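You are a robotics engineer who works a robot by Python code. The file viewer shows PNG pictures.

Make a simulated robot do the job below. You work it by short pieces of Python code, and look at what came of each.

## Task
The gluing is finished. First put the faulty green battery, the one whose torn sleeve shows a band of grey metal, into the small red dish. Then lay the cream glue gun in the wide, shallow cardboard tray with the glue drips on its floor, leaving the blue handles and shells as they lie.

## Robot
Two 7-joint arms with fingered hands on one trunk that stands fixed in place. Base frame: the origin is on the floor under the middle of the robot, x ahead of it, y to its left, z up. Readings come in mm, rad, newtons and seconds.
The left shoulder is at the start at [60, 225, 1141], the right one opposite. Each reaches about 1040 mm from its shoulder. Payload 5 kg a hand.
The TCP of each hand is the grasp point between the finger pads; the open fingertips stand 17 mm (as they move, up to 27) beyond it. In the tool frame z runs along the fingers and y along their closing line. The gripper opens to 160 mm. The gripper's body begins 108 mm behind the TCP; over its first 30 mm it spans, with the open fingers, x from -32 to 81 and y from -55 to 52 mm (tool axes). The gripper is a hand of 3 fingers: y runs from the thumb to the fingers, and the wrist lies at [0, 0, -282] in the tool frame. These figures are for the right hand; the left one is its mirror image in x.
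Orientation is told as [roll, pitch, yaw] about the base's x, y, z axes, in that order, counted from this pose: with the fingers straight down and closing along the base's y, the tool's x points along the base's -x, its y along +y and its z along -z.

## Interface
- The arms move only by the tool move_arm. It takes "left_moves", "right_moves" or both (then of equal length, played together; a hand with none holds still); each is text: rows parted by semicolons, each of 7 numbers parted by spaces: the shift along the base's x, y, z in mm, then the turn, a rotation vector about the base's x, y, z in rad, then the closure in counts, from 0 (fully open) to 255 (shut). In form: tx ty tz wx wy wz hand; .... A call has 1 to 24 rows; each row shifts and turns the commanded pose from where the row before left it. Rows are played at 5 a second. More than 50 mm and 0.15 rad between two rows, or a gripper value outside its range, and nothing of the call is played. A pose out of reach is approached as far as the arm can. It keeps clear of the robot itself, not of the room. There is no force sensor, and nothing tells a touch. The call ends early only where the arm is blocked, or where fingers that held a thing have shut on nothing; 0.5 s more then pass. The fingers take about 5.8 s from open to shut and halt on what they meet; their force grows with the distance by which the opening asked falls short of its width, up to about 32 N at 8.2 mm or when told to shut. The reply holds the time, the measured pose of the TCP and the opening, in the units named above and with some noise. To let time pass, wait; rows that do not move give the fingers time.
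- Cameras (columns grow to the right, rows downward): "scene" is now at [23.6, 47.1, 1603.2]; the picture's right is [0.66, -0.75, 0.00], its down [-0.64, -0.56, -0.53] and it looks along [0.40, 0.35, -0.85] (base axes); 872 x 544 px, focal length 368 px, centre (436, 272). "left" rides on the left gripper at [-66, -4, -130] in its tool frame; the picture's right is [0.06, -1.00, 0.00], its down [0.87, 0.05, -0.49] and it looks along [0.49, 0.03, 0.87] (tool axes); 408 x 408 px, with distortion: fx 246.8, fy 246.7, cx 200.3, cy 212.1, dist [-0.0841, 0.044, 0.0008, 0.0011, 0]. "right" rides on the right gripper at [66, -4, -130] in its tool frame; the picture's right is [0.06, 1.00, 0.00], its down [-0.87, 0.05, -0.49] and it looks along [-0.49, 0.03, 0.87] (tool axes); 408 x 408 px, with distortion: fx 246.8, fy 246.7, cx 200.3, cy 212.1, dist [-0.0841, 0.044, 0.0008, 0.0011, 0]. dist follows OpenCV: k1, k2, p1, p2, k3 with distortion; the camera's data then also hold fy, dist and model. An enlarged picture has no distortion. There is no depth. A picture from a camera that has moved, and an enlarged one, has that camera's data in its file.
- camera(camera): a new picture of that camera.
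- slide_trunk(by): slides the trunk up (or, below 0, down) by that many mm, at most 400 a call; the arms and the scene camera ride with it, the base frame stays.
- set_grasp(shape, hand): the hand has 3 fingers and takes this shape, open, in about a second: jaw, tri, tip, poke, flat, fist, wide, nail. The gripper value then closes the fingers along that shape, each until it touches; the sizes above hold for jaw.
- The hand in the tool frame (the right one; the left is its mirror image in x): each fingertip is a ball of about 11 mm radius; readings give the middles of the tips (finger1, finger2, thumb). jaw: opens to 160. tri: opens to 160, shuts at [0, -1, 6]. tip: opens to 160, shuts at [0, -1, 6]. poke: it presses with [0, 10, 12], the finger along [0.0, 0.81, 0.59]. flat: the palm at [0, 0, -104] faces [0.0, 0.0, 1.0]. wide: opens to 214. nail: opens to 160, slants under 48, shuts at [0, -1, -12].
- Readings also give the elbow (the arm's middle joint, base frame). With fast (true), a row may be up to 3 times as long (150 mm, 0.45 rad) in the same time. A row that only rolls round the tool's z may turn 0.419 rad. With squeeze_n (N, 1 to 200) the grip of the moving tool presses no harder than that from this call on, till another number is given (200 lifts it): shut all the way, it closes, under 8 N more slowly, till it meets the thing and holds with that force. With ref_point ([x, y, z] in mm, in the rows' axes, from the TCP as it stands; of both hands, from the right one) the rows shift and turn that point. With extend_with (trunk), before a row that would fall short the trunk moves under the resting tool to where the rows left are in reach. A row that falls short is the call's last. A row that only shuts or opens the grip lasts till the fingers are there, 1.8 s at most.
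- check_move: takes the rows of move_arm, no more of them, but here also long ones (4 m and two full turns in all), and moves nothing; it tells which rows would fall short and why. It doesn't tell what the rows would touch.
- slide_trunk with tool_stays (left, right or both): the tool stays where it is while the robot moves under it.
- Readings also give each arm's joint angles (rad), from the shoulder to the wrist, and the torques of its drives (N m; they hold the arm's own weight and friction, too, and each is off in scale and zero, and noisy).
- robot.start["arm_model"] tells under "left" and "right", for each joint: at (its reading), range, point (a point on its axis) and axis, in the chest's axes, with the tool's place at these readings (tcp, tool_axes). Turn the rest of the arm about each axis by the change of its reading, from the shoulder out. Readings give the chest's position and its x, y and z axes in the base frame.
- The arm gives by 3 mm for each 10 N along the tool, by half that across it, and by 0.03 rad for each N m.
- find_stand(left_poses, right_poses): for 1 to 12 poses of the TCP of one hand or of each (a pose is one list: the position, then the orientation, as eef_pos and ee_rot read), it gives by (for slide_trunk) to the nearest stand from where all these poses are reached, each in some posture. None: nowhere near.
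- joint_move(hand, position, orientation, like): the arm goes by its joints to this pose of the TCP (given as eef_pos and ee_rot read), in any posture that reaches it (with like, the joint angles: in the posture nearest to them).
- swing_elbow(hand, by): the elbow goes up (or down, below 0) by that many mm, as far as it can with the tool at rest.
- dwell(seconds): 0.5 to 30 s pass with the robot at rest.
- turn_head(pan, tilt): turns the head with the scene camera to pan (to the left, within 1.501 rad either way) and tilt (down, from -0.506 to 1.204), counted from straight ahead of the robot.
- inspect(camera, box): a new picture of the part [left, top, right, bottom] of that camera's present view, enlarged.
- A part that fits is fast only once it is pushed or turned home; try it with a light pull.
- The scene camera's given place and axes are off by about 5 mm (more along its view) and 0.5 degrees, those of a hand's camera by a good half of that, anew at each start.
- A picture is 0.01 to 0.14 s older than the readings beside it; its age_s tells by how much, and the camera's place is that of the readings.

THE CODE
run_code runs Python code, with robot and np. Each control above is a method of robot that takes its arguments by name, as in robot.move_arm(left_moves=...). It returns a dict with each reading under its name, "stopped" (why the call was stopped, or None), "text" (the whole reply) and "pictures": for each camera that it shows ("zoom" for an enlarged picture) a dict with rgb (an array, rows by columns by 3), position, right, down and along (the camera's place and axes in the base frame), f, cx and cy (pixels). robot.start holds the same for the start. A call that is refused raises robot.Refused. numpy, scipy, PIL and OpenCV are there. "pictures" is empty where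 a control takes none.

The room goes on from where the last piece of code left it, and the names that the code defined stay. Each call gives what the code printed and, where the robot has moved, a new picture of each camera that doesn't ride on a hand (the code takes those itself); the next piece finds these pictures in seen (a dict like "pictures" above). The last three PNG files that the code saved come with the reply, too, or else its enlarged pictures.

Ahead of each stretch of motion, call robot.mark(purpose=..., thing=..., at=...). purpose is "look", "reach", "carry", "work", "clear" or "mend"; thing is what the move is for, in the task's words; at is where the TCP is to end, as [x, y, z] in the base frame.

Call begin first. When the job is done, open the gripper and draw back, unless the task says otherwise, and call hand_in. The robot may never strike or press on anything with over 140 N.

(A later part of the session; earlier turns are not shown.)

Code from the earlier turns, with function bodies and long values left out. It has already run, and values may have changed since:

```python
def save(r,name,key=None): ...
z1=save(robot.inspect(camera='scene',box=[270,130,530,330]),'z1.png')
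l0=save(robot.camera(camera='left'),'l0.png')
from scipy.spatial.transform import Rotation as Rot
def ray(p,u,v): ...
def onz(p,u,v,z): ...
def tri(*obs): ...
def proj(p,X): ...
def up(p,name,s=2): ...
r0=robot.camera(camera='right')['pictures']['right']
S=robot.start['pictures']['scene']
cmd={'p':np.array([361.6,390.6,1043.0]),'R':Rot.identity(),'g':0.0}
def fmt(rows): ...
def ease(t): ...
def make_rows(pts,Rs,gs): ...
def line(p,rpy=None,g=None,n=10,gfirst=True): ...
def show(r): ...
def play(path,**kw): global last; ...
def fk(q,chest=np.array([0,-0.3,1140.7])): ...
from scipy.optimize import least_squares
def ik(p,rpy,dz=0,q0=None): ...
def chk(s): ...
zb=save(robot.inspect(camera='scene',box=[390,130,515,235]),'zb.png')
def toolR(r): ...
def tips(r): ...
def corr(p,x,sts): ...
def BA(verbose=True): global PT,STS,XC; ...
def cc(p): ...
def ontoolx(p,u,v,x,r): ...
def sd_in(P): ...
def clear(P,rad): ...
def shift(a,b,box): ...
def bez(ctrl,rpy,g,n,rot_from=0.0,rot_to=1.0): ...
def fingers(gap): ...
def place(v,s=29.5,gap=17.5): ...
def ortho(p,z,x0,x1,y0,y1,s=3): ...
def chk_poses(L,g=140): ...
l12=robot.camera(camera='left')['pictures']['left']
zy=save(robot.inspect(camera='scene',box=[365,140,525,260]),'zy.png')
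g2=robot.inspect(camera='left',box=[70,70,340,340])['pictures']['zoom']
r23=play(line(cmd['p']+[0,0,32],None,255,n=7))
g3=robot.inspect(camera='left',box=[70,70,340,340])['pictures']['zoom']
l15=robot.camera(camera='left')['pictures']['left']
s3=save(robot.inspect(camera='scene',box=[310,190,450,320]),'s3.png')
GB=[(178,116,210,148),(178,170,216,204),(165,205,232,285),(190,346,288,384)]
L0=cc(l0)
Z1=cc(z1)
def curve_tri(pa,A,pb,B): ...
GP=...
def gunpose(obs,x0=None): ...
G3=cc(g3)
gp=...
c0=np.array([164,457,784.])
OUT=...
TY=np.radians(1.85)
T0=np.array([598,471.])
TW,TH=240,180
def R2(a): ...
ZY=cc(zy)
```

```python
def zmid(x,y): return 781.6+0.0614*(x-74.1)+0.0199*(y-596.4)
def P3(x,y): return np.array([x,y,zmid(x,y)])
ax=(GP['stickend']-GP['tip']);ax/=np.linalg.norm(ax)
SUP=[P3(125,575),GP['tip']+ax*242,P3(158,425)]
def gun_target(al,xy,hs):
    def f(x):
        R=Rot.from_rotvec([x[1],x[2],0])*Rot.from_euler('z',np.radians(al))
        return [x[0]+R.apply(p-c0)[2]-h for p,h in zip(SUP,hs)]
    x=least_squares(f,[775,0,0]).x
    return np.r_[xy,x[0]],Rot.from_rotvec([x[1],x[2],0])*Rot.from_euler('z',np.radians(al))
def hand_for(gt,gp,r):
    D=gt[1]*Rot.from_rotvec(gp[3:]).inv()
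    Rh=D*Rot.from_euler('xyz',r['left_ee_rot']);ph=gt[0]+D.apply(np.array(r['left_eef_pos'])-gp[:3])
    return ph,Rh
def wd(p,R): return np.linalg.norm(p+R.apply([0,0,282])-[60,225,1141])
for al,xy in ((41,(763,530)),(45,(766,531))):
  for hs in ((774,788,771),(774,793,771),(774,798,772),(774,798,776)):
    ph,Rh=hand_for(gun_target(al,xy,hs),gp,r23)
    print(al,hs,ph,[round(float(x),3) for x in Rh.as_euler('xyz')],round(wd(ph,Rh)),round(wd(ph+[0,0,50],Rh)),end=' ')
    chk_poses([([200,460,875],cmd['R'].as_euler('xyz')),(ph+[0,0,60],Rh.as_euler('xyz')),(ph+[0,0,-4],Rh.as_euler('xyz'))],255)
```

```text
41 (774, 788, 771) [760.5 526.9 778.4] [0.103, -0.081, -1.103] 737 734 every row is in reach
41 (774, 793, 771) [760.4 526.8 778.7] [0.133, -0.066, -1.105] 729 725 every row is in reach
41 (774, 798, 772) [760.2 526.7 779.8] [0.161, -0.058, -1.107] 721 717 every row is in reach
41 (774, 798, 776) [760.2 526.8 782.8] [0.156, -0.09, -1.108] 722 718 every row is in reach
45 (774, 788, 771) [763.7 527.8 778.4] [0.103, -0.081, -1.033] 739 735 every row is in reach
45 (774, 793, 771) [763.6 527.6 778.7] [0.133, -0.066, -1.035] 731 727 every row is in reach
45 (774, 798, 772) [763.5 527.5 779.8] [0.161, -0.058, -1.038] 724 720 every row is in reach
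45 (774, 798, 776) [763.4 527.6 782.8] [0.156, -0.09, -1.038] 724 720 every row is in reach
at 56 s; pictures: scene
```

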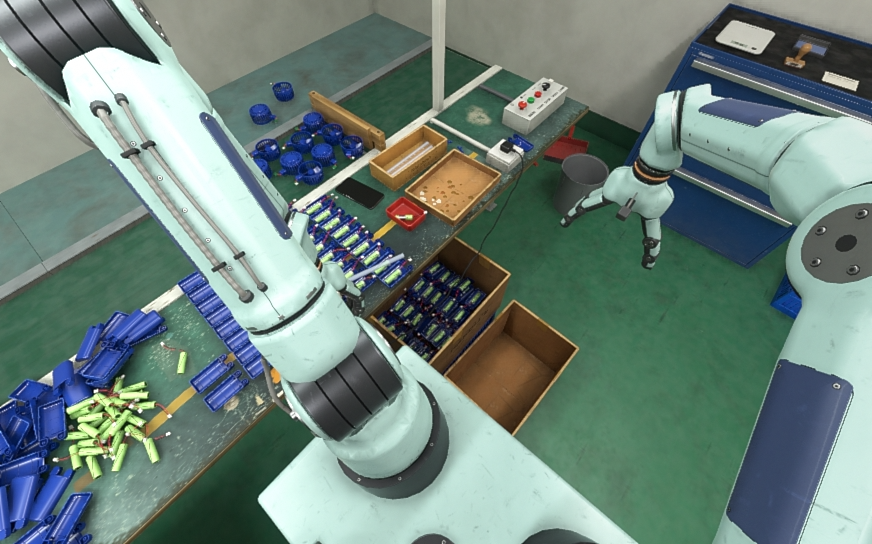

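```python
ph,Rh=hand_for(gun_target(45,(766,531),(774,788,771)),gp,r23)
cmd['p']=np.array([163.5,457,821.5]);cmd['R']=Rot.from_euler('xyz',r23['left_ee_rot'])
robot.mark(purpose='carry',thing='cream glue gun',at=[round(float(x)) for x in ph])
path=bez([[175,457,905],[420,450,900],[740,480,905],ph+[0,0,48]],Rh,255,24,rot_from=0.25,rot_to=0.92)
print(np.array(path[0]))
ck=robot.check_move(left_moves=fmt(make_rows(*path)))['text'];print(ck)
assert 'every row' in ck
r24=play(path)
g4=robot.inspect(camera='left',box=[70,70,340,340])['pictures']['zoom'];g4['cam']='l';g4['st']='l16'
l16=robot.camera(camera='left')['pictures']['left'];up(l16,'l16.png');l16['cam']='l';l16['st']='l16'
s4=save(robot.inspect(camera='scene',box=[385,110,530,235]),'s4.png');s4['cam']='s';s4['st']='s0'
up(g4,'g4.png')
print([shift(g3,g4,b) for b in GB])
```

```text
[[164.1 457.  824.7]
 [167.3 456.9 833.6]
 [176.4 456.8 845.6]
 [192.8 456.7 857.4]
 [215.3 456.6 867.3]
 [242.8 456.8 875.2]
 [274.2 457.2 881.4]
 [308.7 458.1 886.1]
 [345.7 459.3 889.5]
 [384.3 461.  891.7]
 [424.1 463.3 892.8]
 [464.5 466.  892.9]
 [504.8 469.3 892.1]
 [544.5 473.1 890.2]
 [582.9 477.5 887.3]
 [619.5 482.5 883.4]
 [653.5 488.  878.4]
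 [684.3 494.1 872.1]
 [711.1 500.8 864.6]
 [733.  507.9 855.8]
 [749.1 515.  846. ]
 [758.7 521.5 836.3]
 [762.8 526.1 829.1]
 [763.7 527.8 826.4]]
every row is in reach
left fingertips at the last pose, as now bent (base frame): [[797.0, 530.0, 824.0], [782.0, 556.0, 822.0], [742.0, 515.0, 820.0]]
t 61.3 stopped None
   left_eef_pos [765.2, 528.2, 826.6]
   left_ee_rot [0.104, -0.081, -1.035]
   left_finger_gap 34.6
   left_fingertips [[-15.0, 28.9, 6.1], [14.8, 29.2, 6.8], [-0.4, -26.9, 4.1]]
   left_joint angles [0.48, 1.152, 0.178, 0.693, -0.819, 1.267, -0.086]
   left_joint torques [-11.0, -34.27, 3.52, -9.08, 0.09, -0.29, -0.06]
   left_elbow [402.7, 429.0, 1204.4]
   chest position [0.4, -0.2, 1140.3]
   cmd [763.7 527.8 826.4]
[(0.25, 0.5, 0.87), (0.0, 0.0, 0.95), (0.25, 0.0, 0.71), (0.0, -0.5, 0.93)]
at 62 s; pictures: scene, l16.png, s4.png, g4.png
```

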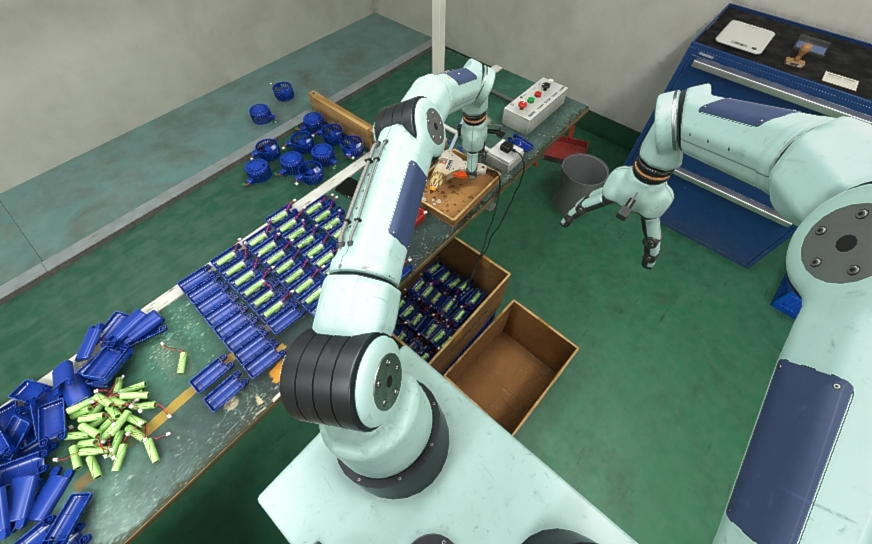

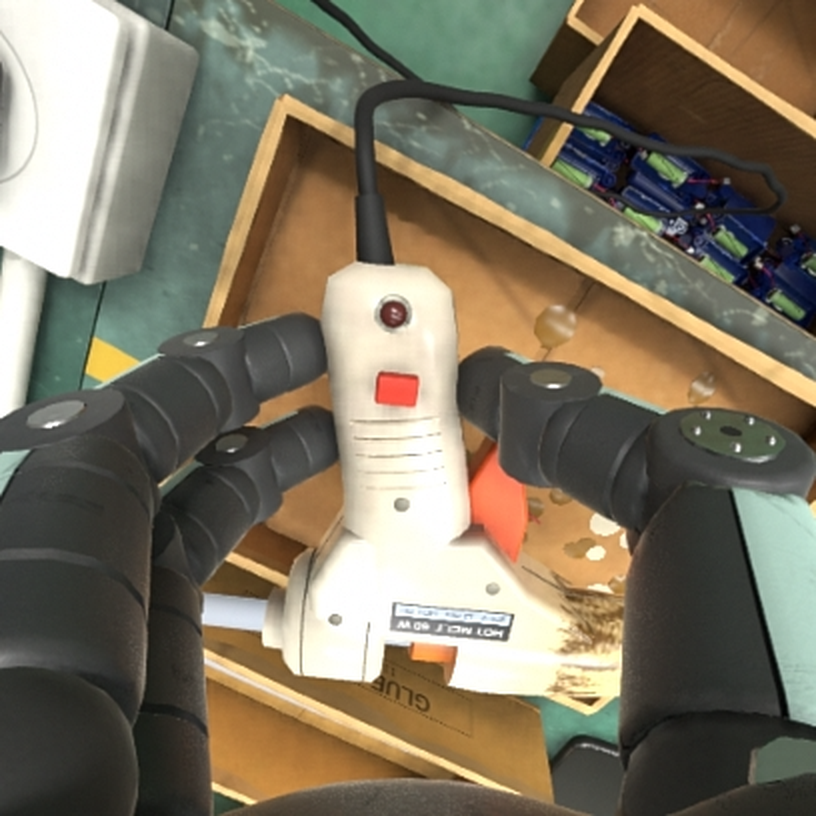

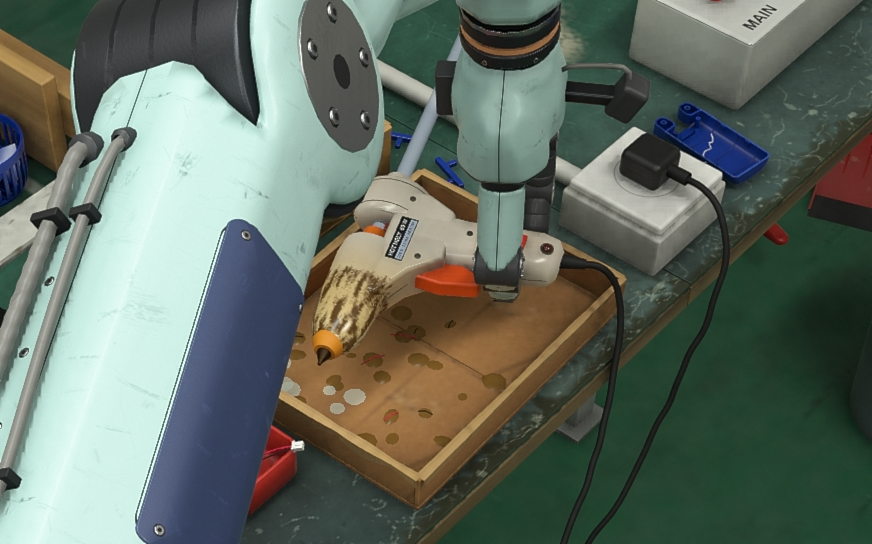

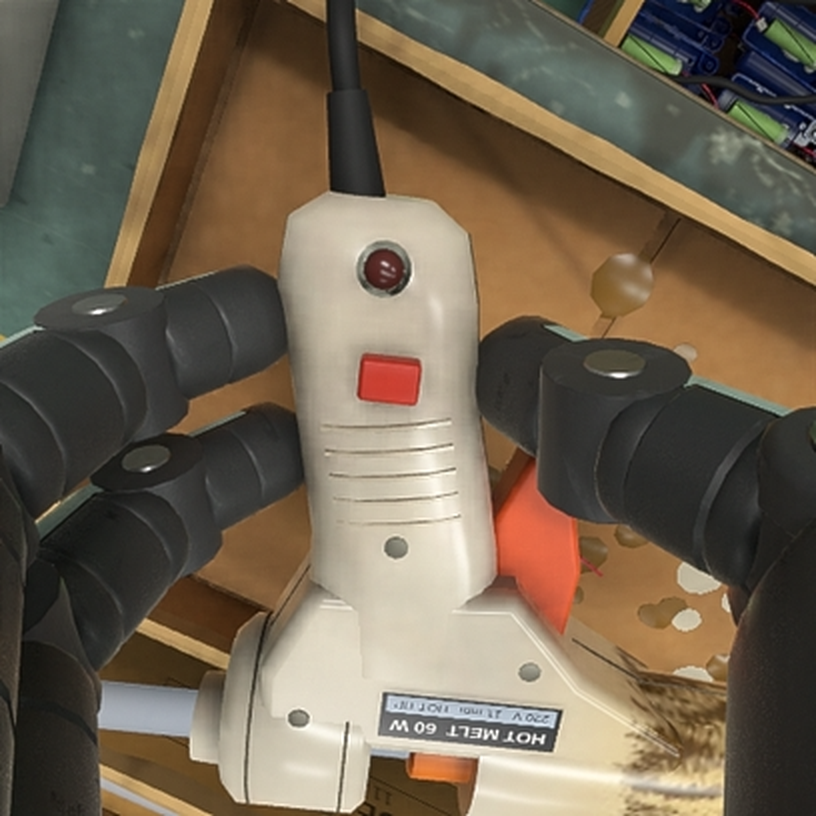

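```python
G4=cc(g4);S4=cc(s4);L16=cc(l16)
gt=gun_target(45,(766,531),(774,788,771))
gp2=gunpose([(n,G4,u/2,v/2,1) for n,u,v in [('screw',297,717),('screw2',396,547),('screw3',529,672),('led',384,269),('switch',389,381),('relief1',348,90),('lab1',381,691),('lab2',556,753)]]+[('tip',S4,320,365,.5),('led',S4,547,248,.5),('screw2',S4,471,233,.5),('screw3',S4,417,255,.5),('screw',S4,415,201,.5)],np.r_[gt[0]+[0,0,48],gt[1].as_rotvec()])
Rg=Rot.from_rotvec(gp2[3:]);print(gp2[:3],np.degrees((Rg*gt[1].inv()).as_rotvec()))
W=np.array([gp2[:3]+Rg.apply(P3(*o)-c0) for o in OUT]);Wt=(W[:,:2]-T0)@R2(TY)
print('margins',Wt.min(0),np.array([TW,TH])-Wt.max(0))
print('supports',[gp2[:3]+Rg.apply(p-c0) for p in SUP],'stick end',gp2[:3]+Rg.apply(GP['stickend']-c0))
print('tray now',onz(L16,288/2,115/2,783.8),onz(L16,600/2,282/2,783.8),onz(L16,590/2,706/2,783.8),onz(L16,250/2,562/2,783.8),onz(L16,557/2,325/2,757),PT['drip3'])
print('tip px',proj(S4,W[0]))
```

```text
res 2.2182364145716633
[767.6 530.1 823.1] [-0.4  0.1  0.1]
margins [10.4  6.2] [36.6  7.3]
supports [array([656.5, 585.7, 824.3]), array([829.8, 653.8, 837.6]), array([786.1, 503.3, 821.7])] stick end [922.9 690.7 844.7]
tray now [837.6 479.3 783.8] [722.4 475.2 783.8] [591.2 651.6 783.8] [783.9 659.5 783.8] [718.2 497.7 757. ] [719.4 498.3 756.6]
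tip px [318.8 360.7]
at 62 s; pictures: none, as the robot has not moved
```

```python
cmd['p']=np.array([764.6,528.0,826.5])
r25=play(line([764.5,529.8,777.5],None,255,n=10))
g5=robot.inspect(camera='left',box=[70,70,340,340])['pictures']['zoom'];g5['cam']='l';g5['st']='l17'
l17=robot.camera(camera='left')['pictures']['left'];up(l17,'l17.png');l17['cam']='l';l17['st']='l17'
s5=save(robot.inspect(camera='scene',box=[400,135,515,230]),'s5.png');s5['cam']='s';s5['st']='s0'
up(g5,'g5.png')
print([shift(g4,g5,b) for b in GB])
```

```text
t 64.2 stopped None
   left_eef_pos [763.9, 530.6, 784.9]
   left_ee_rot [0.105, -0.079, -1.025]
   left_finger_gap 35.1
   left_fingertips [[-15.2, 28.1, 4.6], [14.5, 27.7, 6.0], [-0.4, -26.9, 4.1]]
   left_joint angles [0.496, 1.229, 0.173, 0.646, -0.805, 1.223, -0.079]
   left_joint torques [-8.25, -25.38, 1.1, -6.13, -0.37, -0.36, -0.09]
   left_elbow [408.0, 427.7, 1171.9]
   chest position [-0.3, -0.5, 1140.8]
   cmd [764.5 529.8 777.5]
[(1.0, 3.75, 0.94), (0.75, 3.25, 0.97), (1.25, 1.5, 0.77), (-1.25, -6.25, 0.71)]
at 64 s; pictures: scene, l17.png, s5.png, g5.png
```

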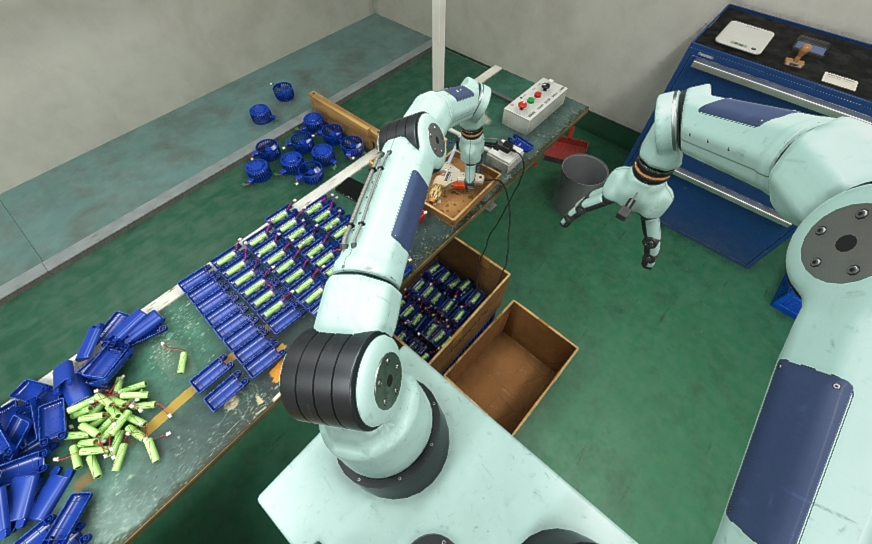

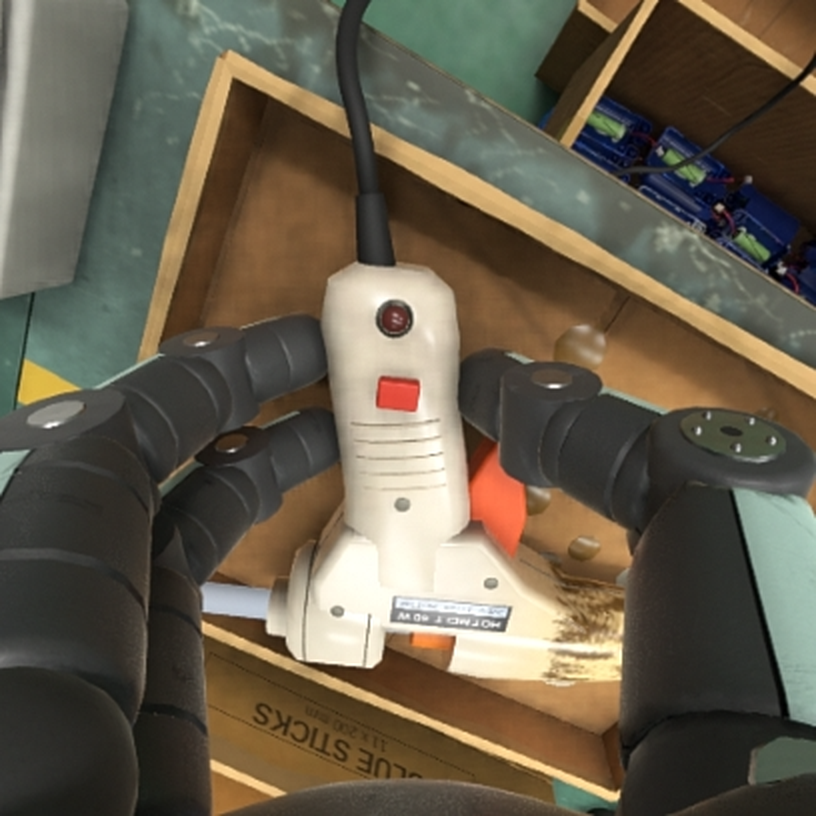

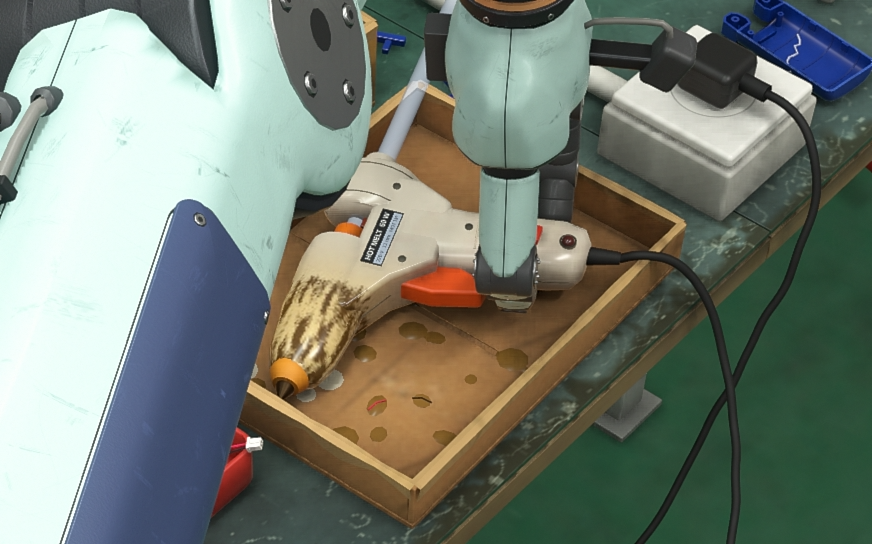

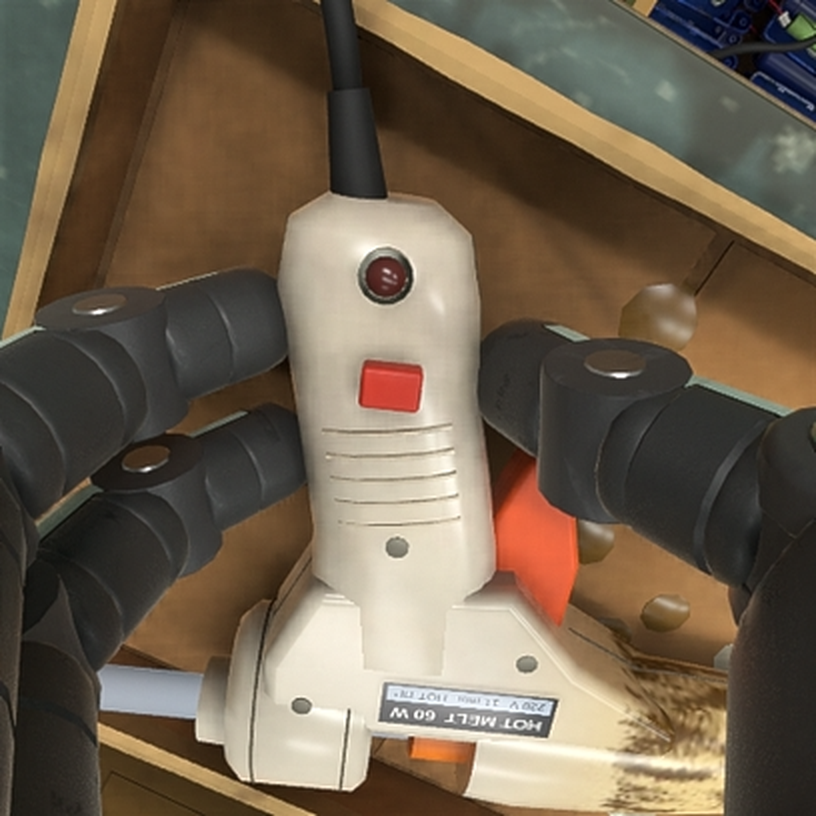

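```python
G5=cc(g5);S5=cc(s5);L17=cc(l17)
gp3=gunpose([(n,G5,u/2,v/2,1) for n,u,v in [('screw',301,705),('screw2',397,547),('screw3',526,664),('led',385,275),('switch',391,388),('relief1',349,89),('lab1',383,682),('lab2',551,739)]]+[('tip',S5,281,399,.5),('led',S5,568,241,.5),('screw2',S5,469,226,.5),('screw3',S5,402,259,.5),('screw',S5,397,185,.5)],gp2-[0,0,42,0,0,0])
Rg=Rot.from_rotvec(gp3[3:]);print(gp3[:3],np.degrees((Rg*gt[1].inv()).as_rotvec()))
W=np.array([gp3[:3]+Rg.apply(P3(*o)-c0) for o in OUT]);Wt=(W[:,:2]-T0)@R2(TY)
print('margins',Wt.min(0),np.array([TW,TH])-Wt.max(0))
print('supports',[gp3[:3]+Rg.apply(p-c0) for p in SUP],'stick end',gp3[:3]+Rg.apply(GP['stickend']-c0),'tip',W[0],'rear top',W[7],'com',gp3[:3]+Rg.apply(P3(168,522)-c0),'relief',gp3[:3]+Rg.apply(GP['relief1']-c0))
n=np.cross(W[14]-W[0],W[7]-W[0]);n/=np.linalg.norm(n);print('tilt',np.degrees(np.arccos(abs(n[2]))))
print('tray now',onz(L17,233/2,78/2,783.8),onz(L17,640/2,290/2,783.8),onz(L17,612/2,792/2,783.8),onz(L17,580/2,345/2,757))
for X,e in curve_tri(S5,[(622,257),(635,256),(650,256),(665,259),(680,267),(695,281)],L17,[(u/2,v/2) for u,v in [(372,210),(370,190),(365,150),(358,115),(348,80),(346,45),(352,10),(358,0)]]): print('cord',X,e)
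s6=save(robot.inspect(camera='scene',box=[440,150,560,310]),'s6.png')
```

```text
res 1.5290397511583933
[766.  532.6 781.2] [-3.6 -1.5  0.1]
margins [9.  8.7] [38.1  4.3]
supports [array([654.9, 588.1, 776.2]), array([827.8, 657. , 790.6]), array([784.5, 505.8, 781.8])] stick end [920.7 694.4 798.3] tip [603.9 567.  771.9] rear top [742.8 651.5 784.6] com [722.7 581.3 780.5] relief [796.7 487.8 782.4]
tilt 4.461131181345057
tray now [837.7 479.9 783.8] [723.7 474.5 783.8] [589.1 654.5 783.8] [718.5 497.5 757. ]
cord [797.5 485.8 783. ] 0.1
cord [801.2 480.  784.8] 0.1
cord [806.3 473.5 785.1] 0.0
cord [812.7 467.5 782.1] 0.0
cord [817.7 460.2 777.1] 0.0
cord [821.  451.1 770.1] 0.0
at 64 s; pictures: s6.png
```

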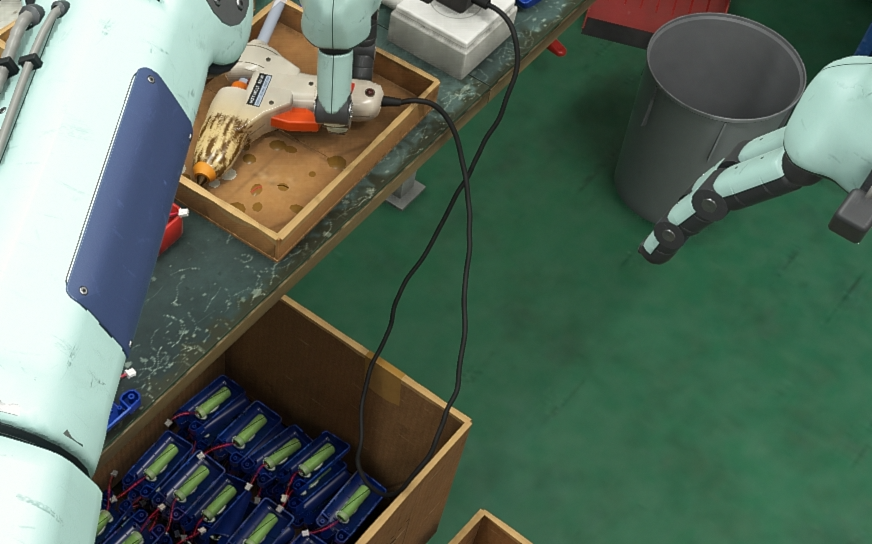

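```python
robot.mark(purpose='clear',thing='cream glue gun',at=[580,330,990])
pa=cmd['p']+[0,0,4];pb=cmd['p']+[0,0,7]
R0=cmd['R'];p00=cmd['p'].copy()
cmd['p']=pb.copy();upv=R0.apply([0,0,1])
P,Rs,G=bez([pb+upv*130,pb+upv*200+[-20,-20,0],[580,330,990]],[0,0,-0.7],0,18,rot_from=0.35)
for i in range(len(P)):
    if P[i][2]<pb[2]+55: G[i]=160
cmd['p']=p00
path=([pa,pb,pb]+P,[R0]*3+Rs,[255,255,160]+G)
print(np.c_[np.array(path[0]),path[2]])
ck=robot.check_move(left_moves=fmt(make_rows(*path)))['text'];print(ck)
assert 'every row' in ck
r26=play(path)
s7=save(robot.inspect(camera='scene',box=[375,125,525,245]),'s7.png');s7['cam']='s';s7['st']='s0'
s8=save(robot.inspect(camera='scene',box=[170,185,430,420]),'s8.png')
s9=save(robot.inspect(camera='scene',box=[270,130,530,330]),'s9.png')
```

```text
[[764.5 529.8 781.5 255. ]
 [764.5 529.8 784.5 255. ]
 [764.5 529.8 784.5 160. ]
 [764.  529.9 788.  160. ]
 [762.7 529.9 797.8 160. ]
 [760.3 529.8 813.3 160. ]
 [756.8 529.1 833.4 160. ]
 [751.5 527.1 857.3   0. ]
 [743.8 522.4 883.5   0. ]
 [732.5 513.3 909.9   0. ]
 [717.4 498.7 933.6   0. ]
 [699.3 479.2 952.3   0. ]
 [679.9 456.7 965.7   0. ]
 [660.5 433.2 974.8   0. ]
 [642.  410.2 980.9   0. ]
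 [625.  388.6 984.8   0. ]
 [610.  369.3 987.2   0. ]
 [597.6 353.1 988.7   0. ]
 [588.1 340.7 989.5   0. ]
 [582.1 332.8 989.9   0. ]
 [580.  330.  990.    0. ]]
every row is in reach
left fingertips at the last pose, as now bent (base frame): [[609.0, 342.0, 984.0], [586.0, 361.0, 983.0], [562.0, 309.0, 985.0]]
t 69.6 stopped None
   left_eef_pos [579.4, 330.4, 989.5]
   left_ee_rot [0.0, 0.0, -0.696]
   left_finger_gap 159.9
   left_fingertips [[-15.8, 89.5, 6.6], [14.3, 91.9, 7.5], [-0.1, -93.7, 4.7]]
   left_joint angles [0.211, 0.476, 0.143, 1.745, -0.819, 1.124, 0.791]
   left_joint torques [-7.24, -20.7, 5.21, -7.64, 0.09, 0.05, -0.12]
   left_elbow [274.2, 379.3, 1448.8]
   chest position [1.2, 0.4, 1142.0]
   cmd [580. 330. 990.]
at 70 s; pictures: scene, s7.png, s8.png, s9.png
```

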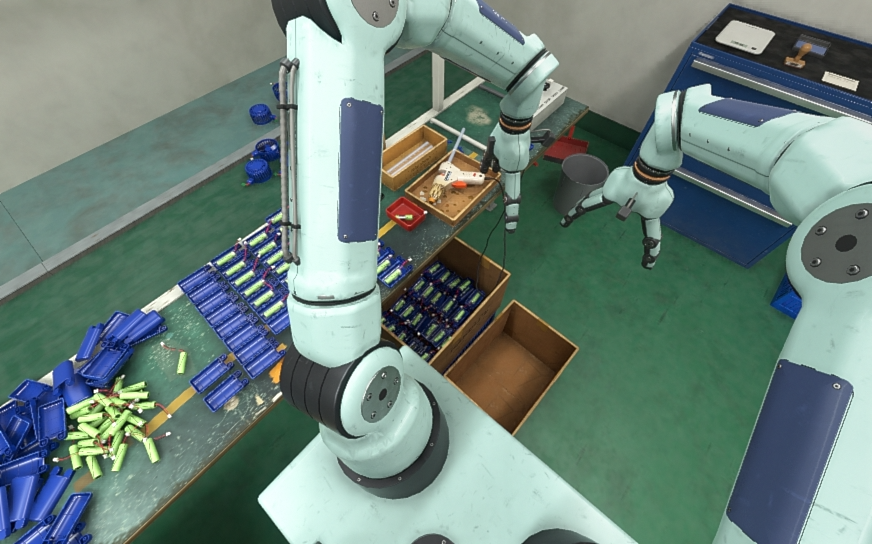

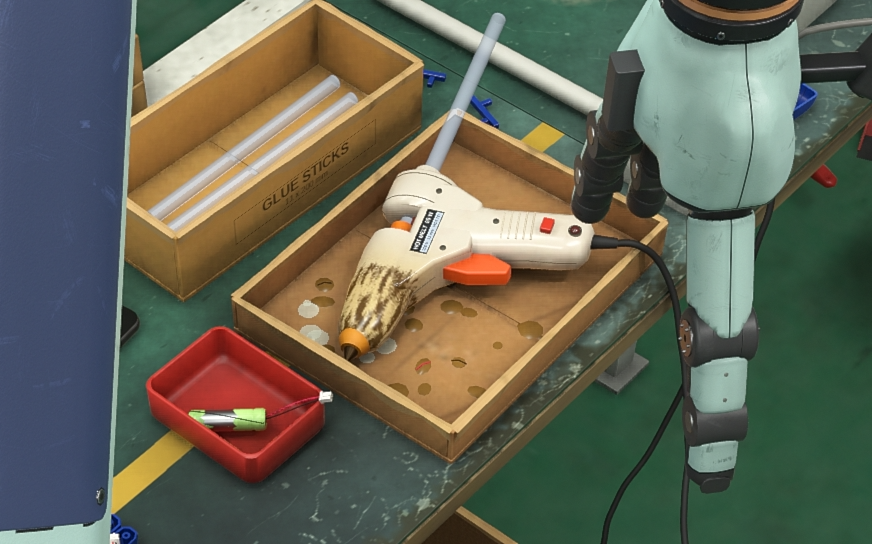

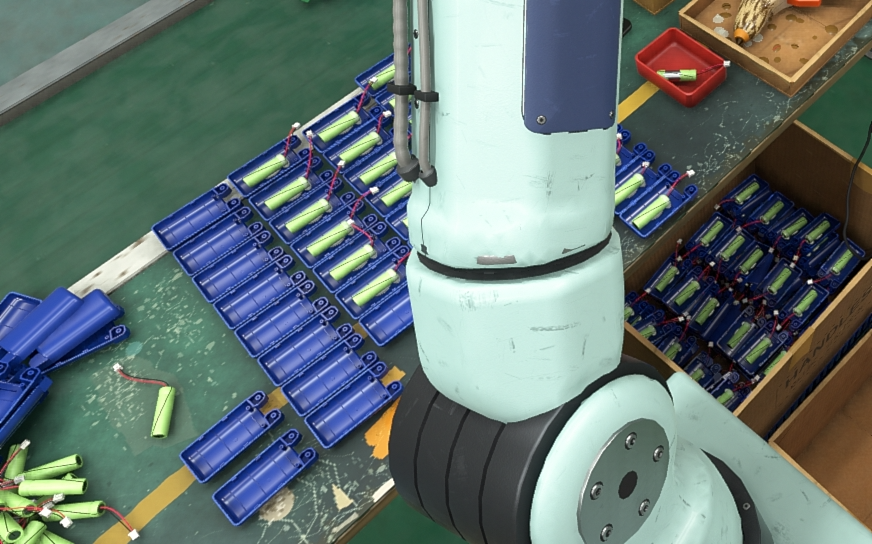

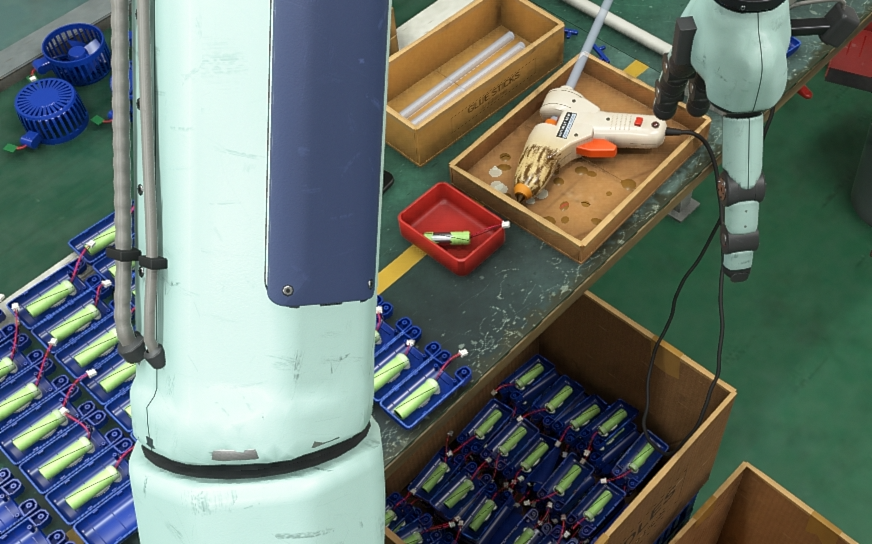

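```python
robot.dwell(seconds=2)
s10=save(robot.inspect(camera='scene',box=[375,125,525,245]),'s10.png')
print('gun',shift(s7,s10,(400,200,470,260)),'handle',shift(s7,s10,(490,210,570,250)),'battery',shift(s7,s10,(190,400,280,440)))
l18=robot.camera(camera='left')['pictures']['left'];up(l18,'l18.png');l18['cam']='l';l18['st']='l18'
u,v=proj(cc(l18),[220,520,760]);print(u,v)
g6=robot.inspect(camera='left',box=[max(0,int(u-70)),max(0,int(v-70)),min(408,int(u+70)),min(408,int(v+70))])['pictures']['zoom'];g6['cam']='l';g6['st']='l18';up(g6,'g6.png')
print([2*proj(cc(g6),PT[n]) for n in ('holeA','connA','holelast')])
```

```text
gun (0.0, 0.0, 1.0) handle (0.0, 0.0, 1.0) battery (0.0, 0.0, 1.0)
250.78999773970568 311.9490700414047
[array([492.3, 373.2]), array([452.8, 353.4]), array([209.2,  59.7])]
at 72 s; pictures: scene, s10.png, l18.png, g6.png
```

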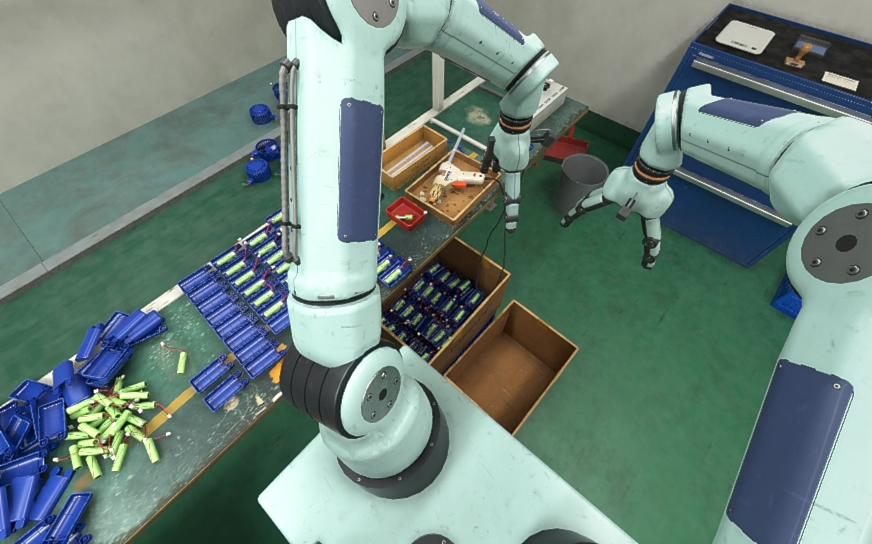

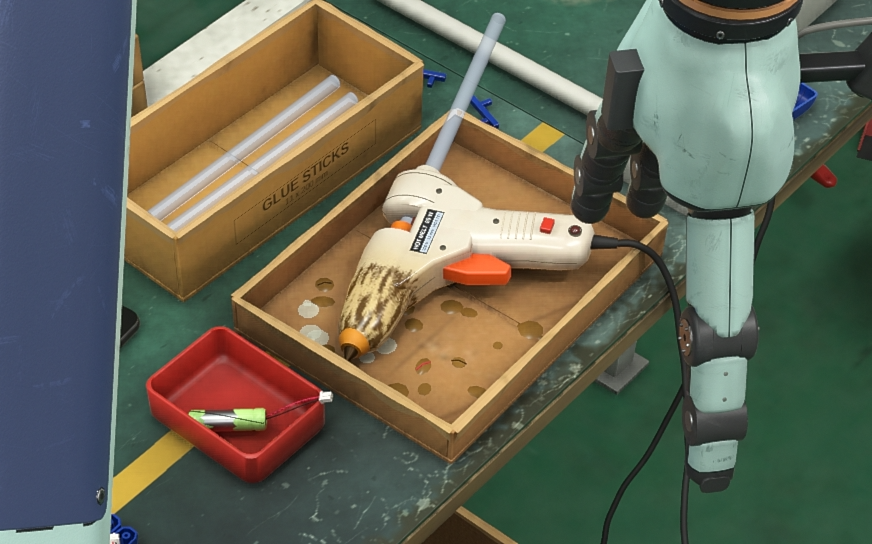

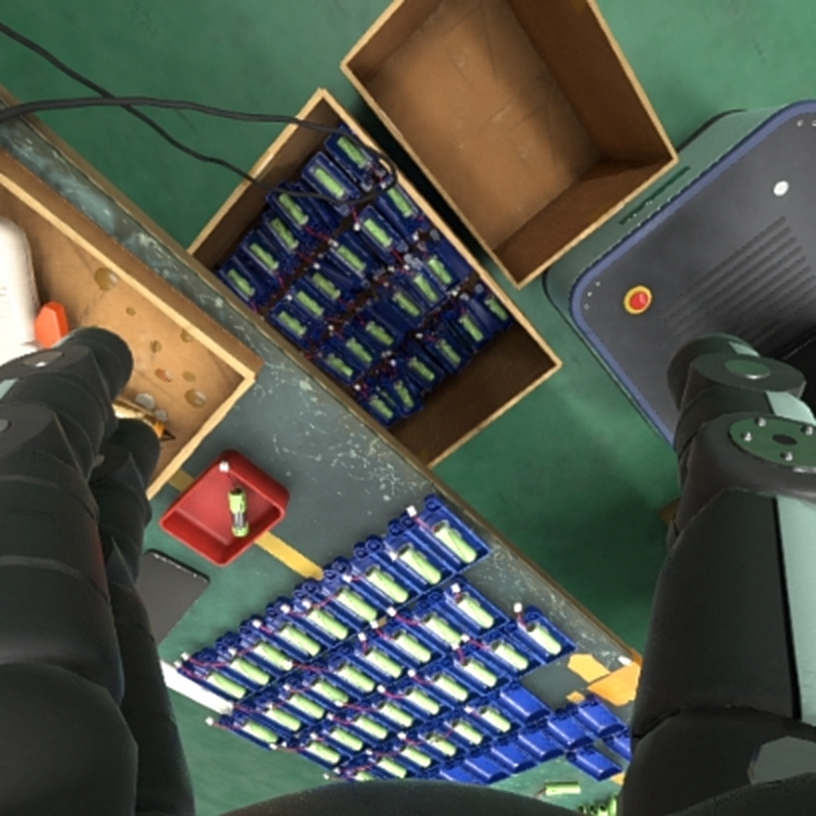

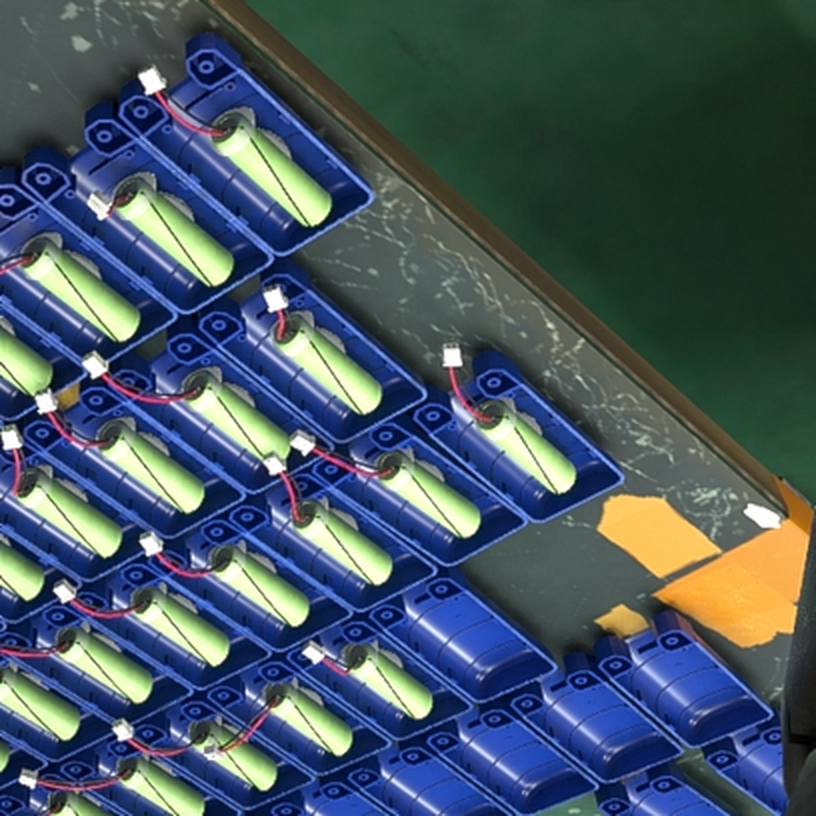

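Request:
hand_in()

```text
Handed in.
```

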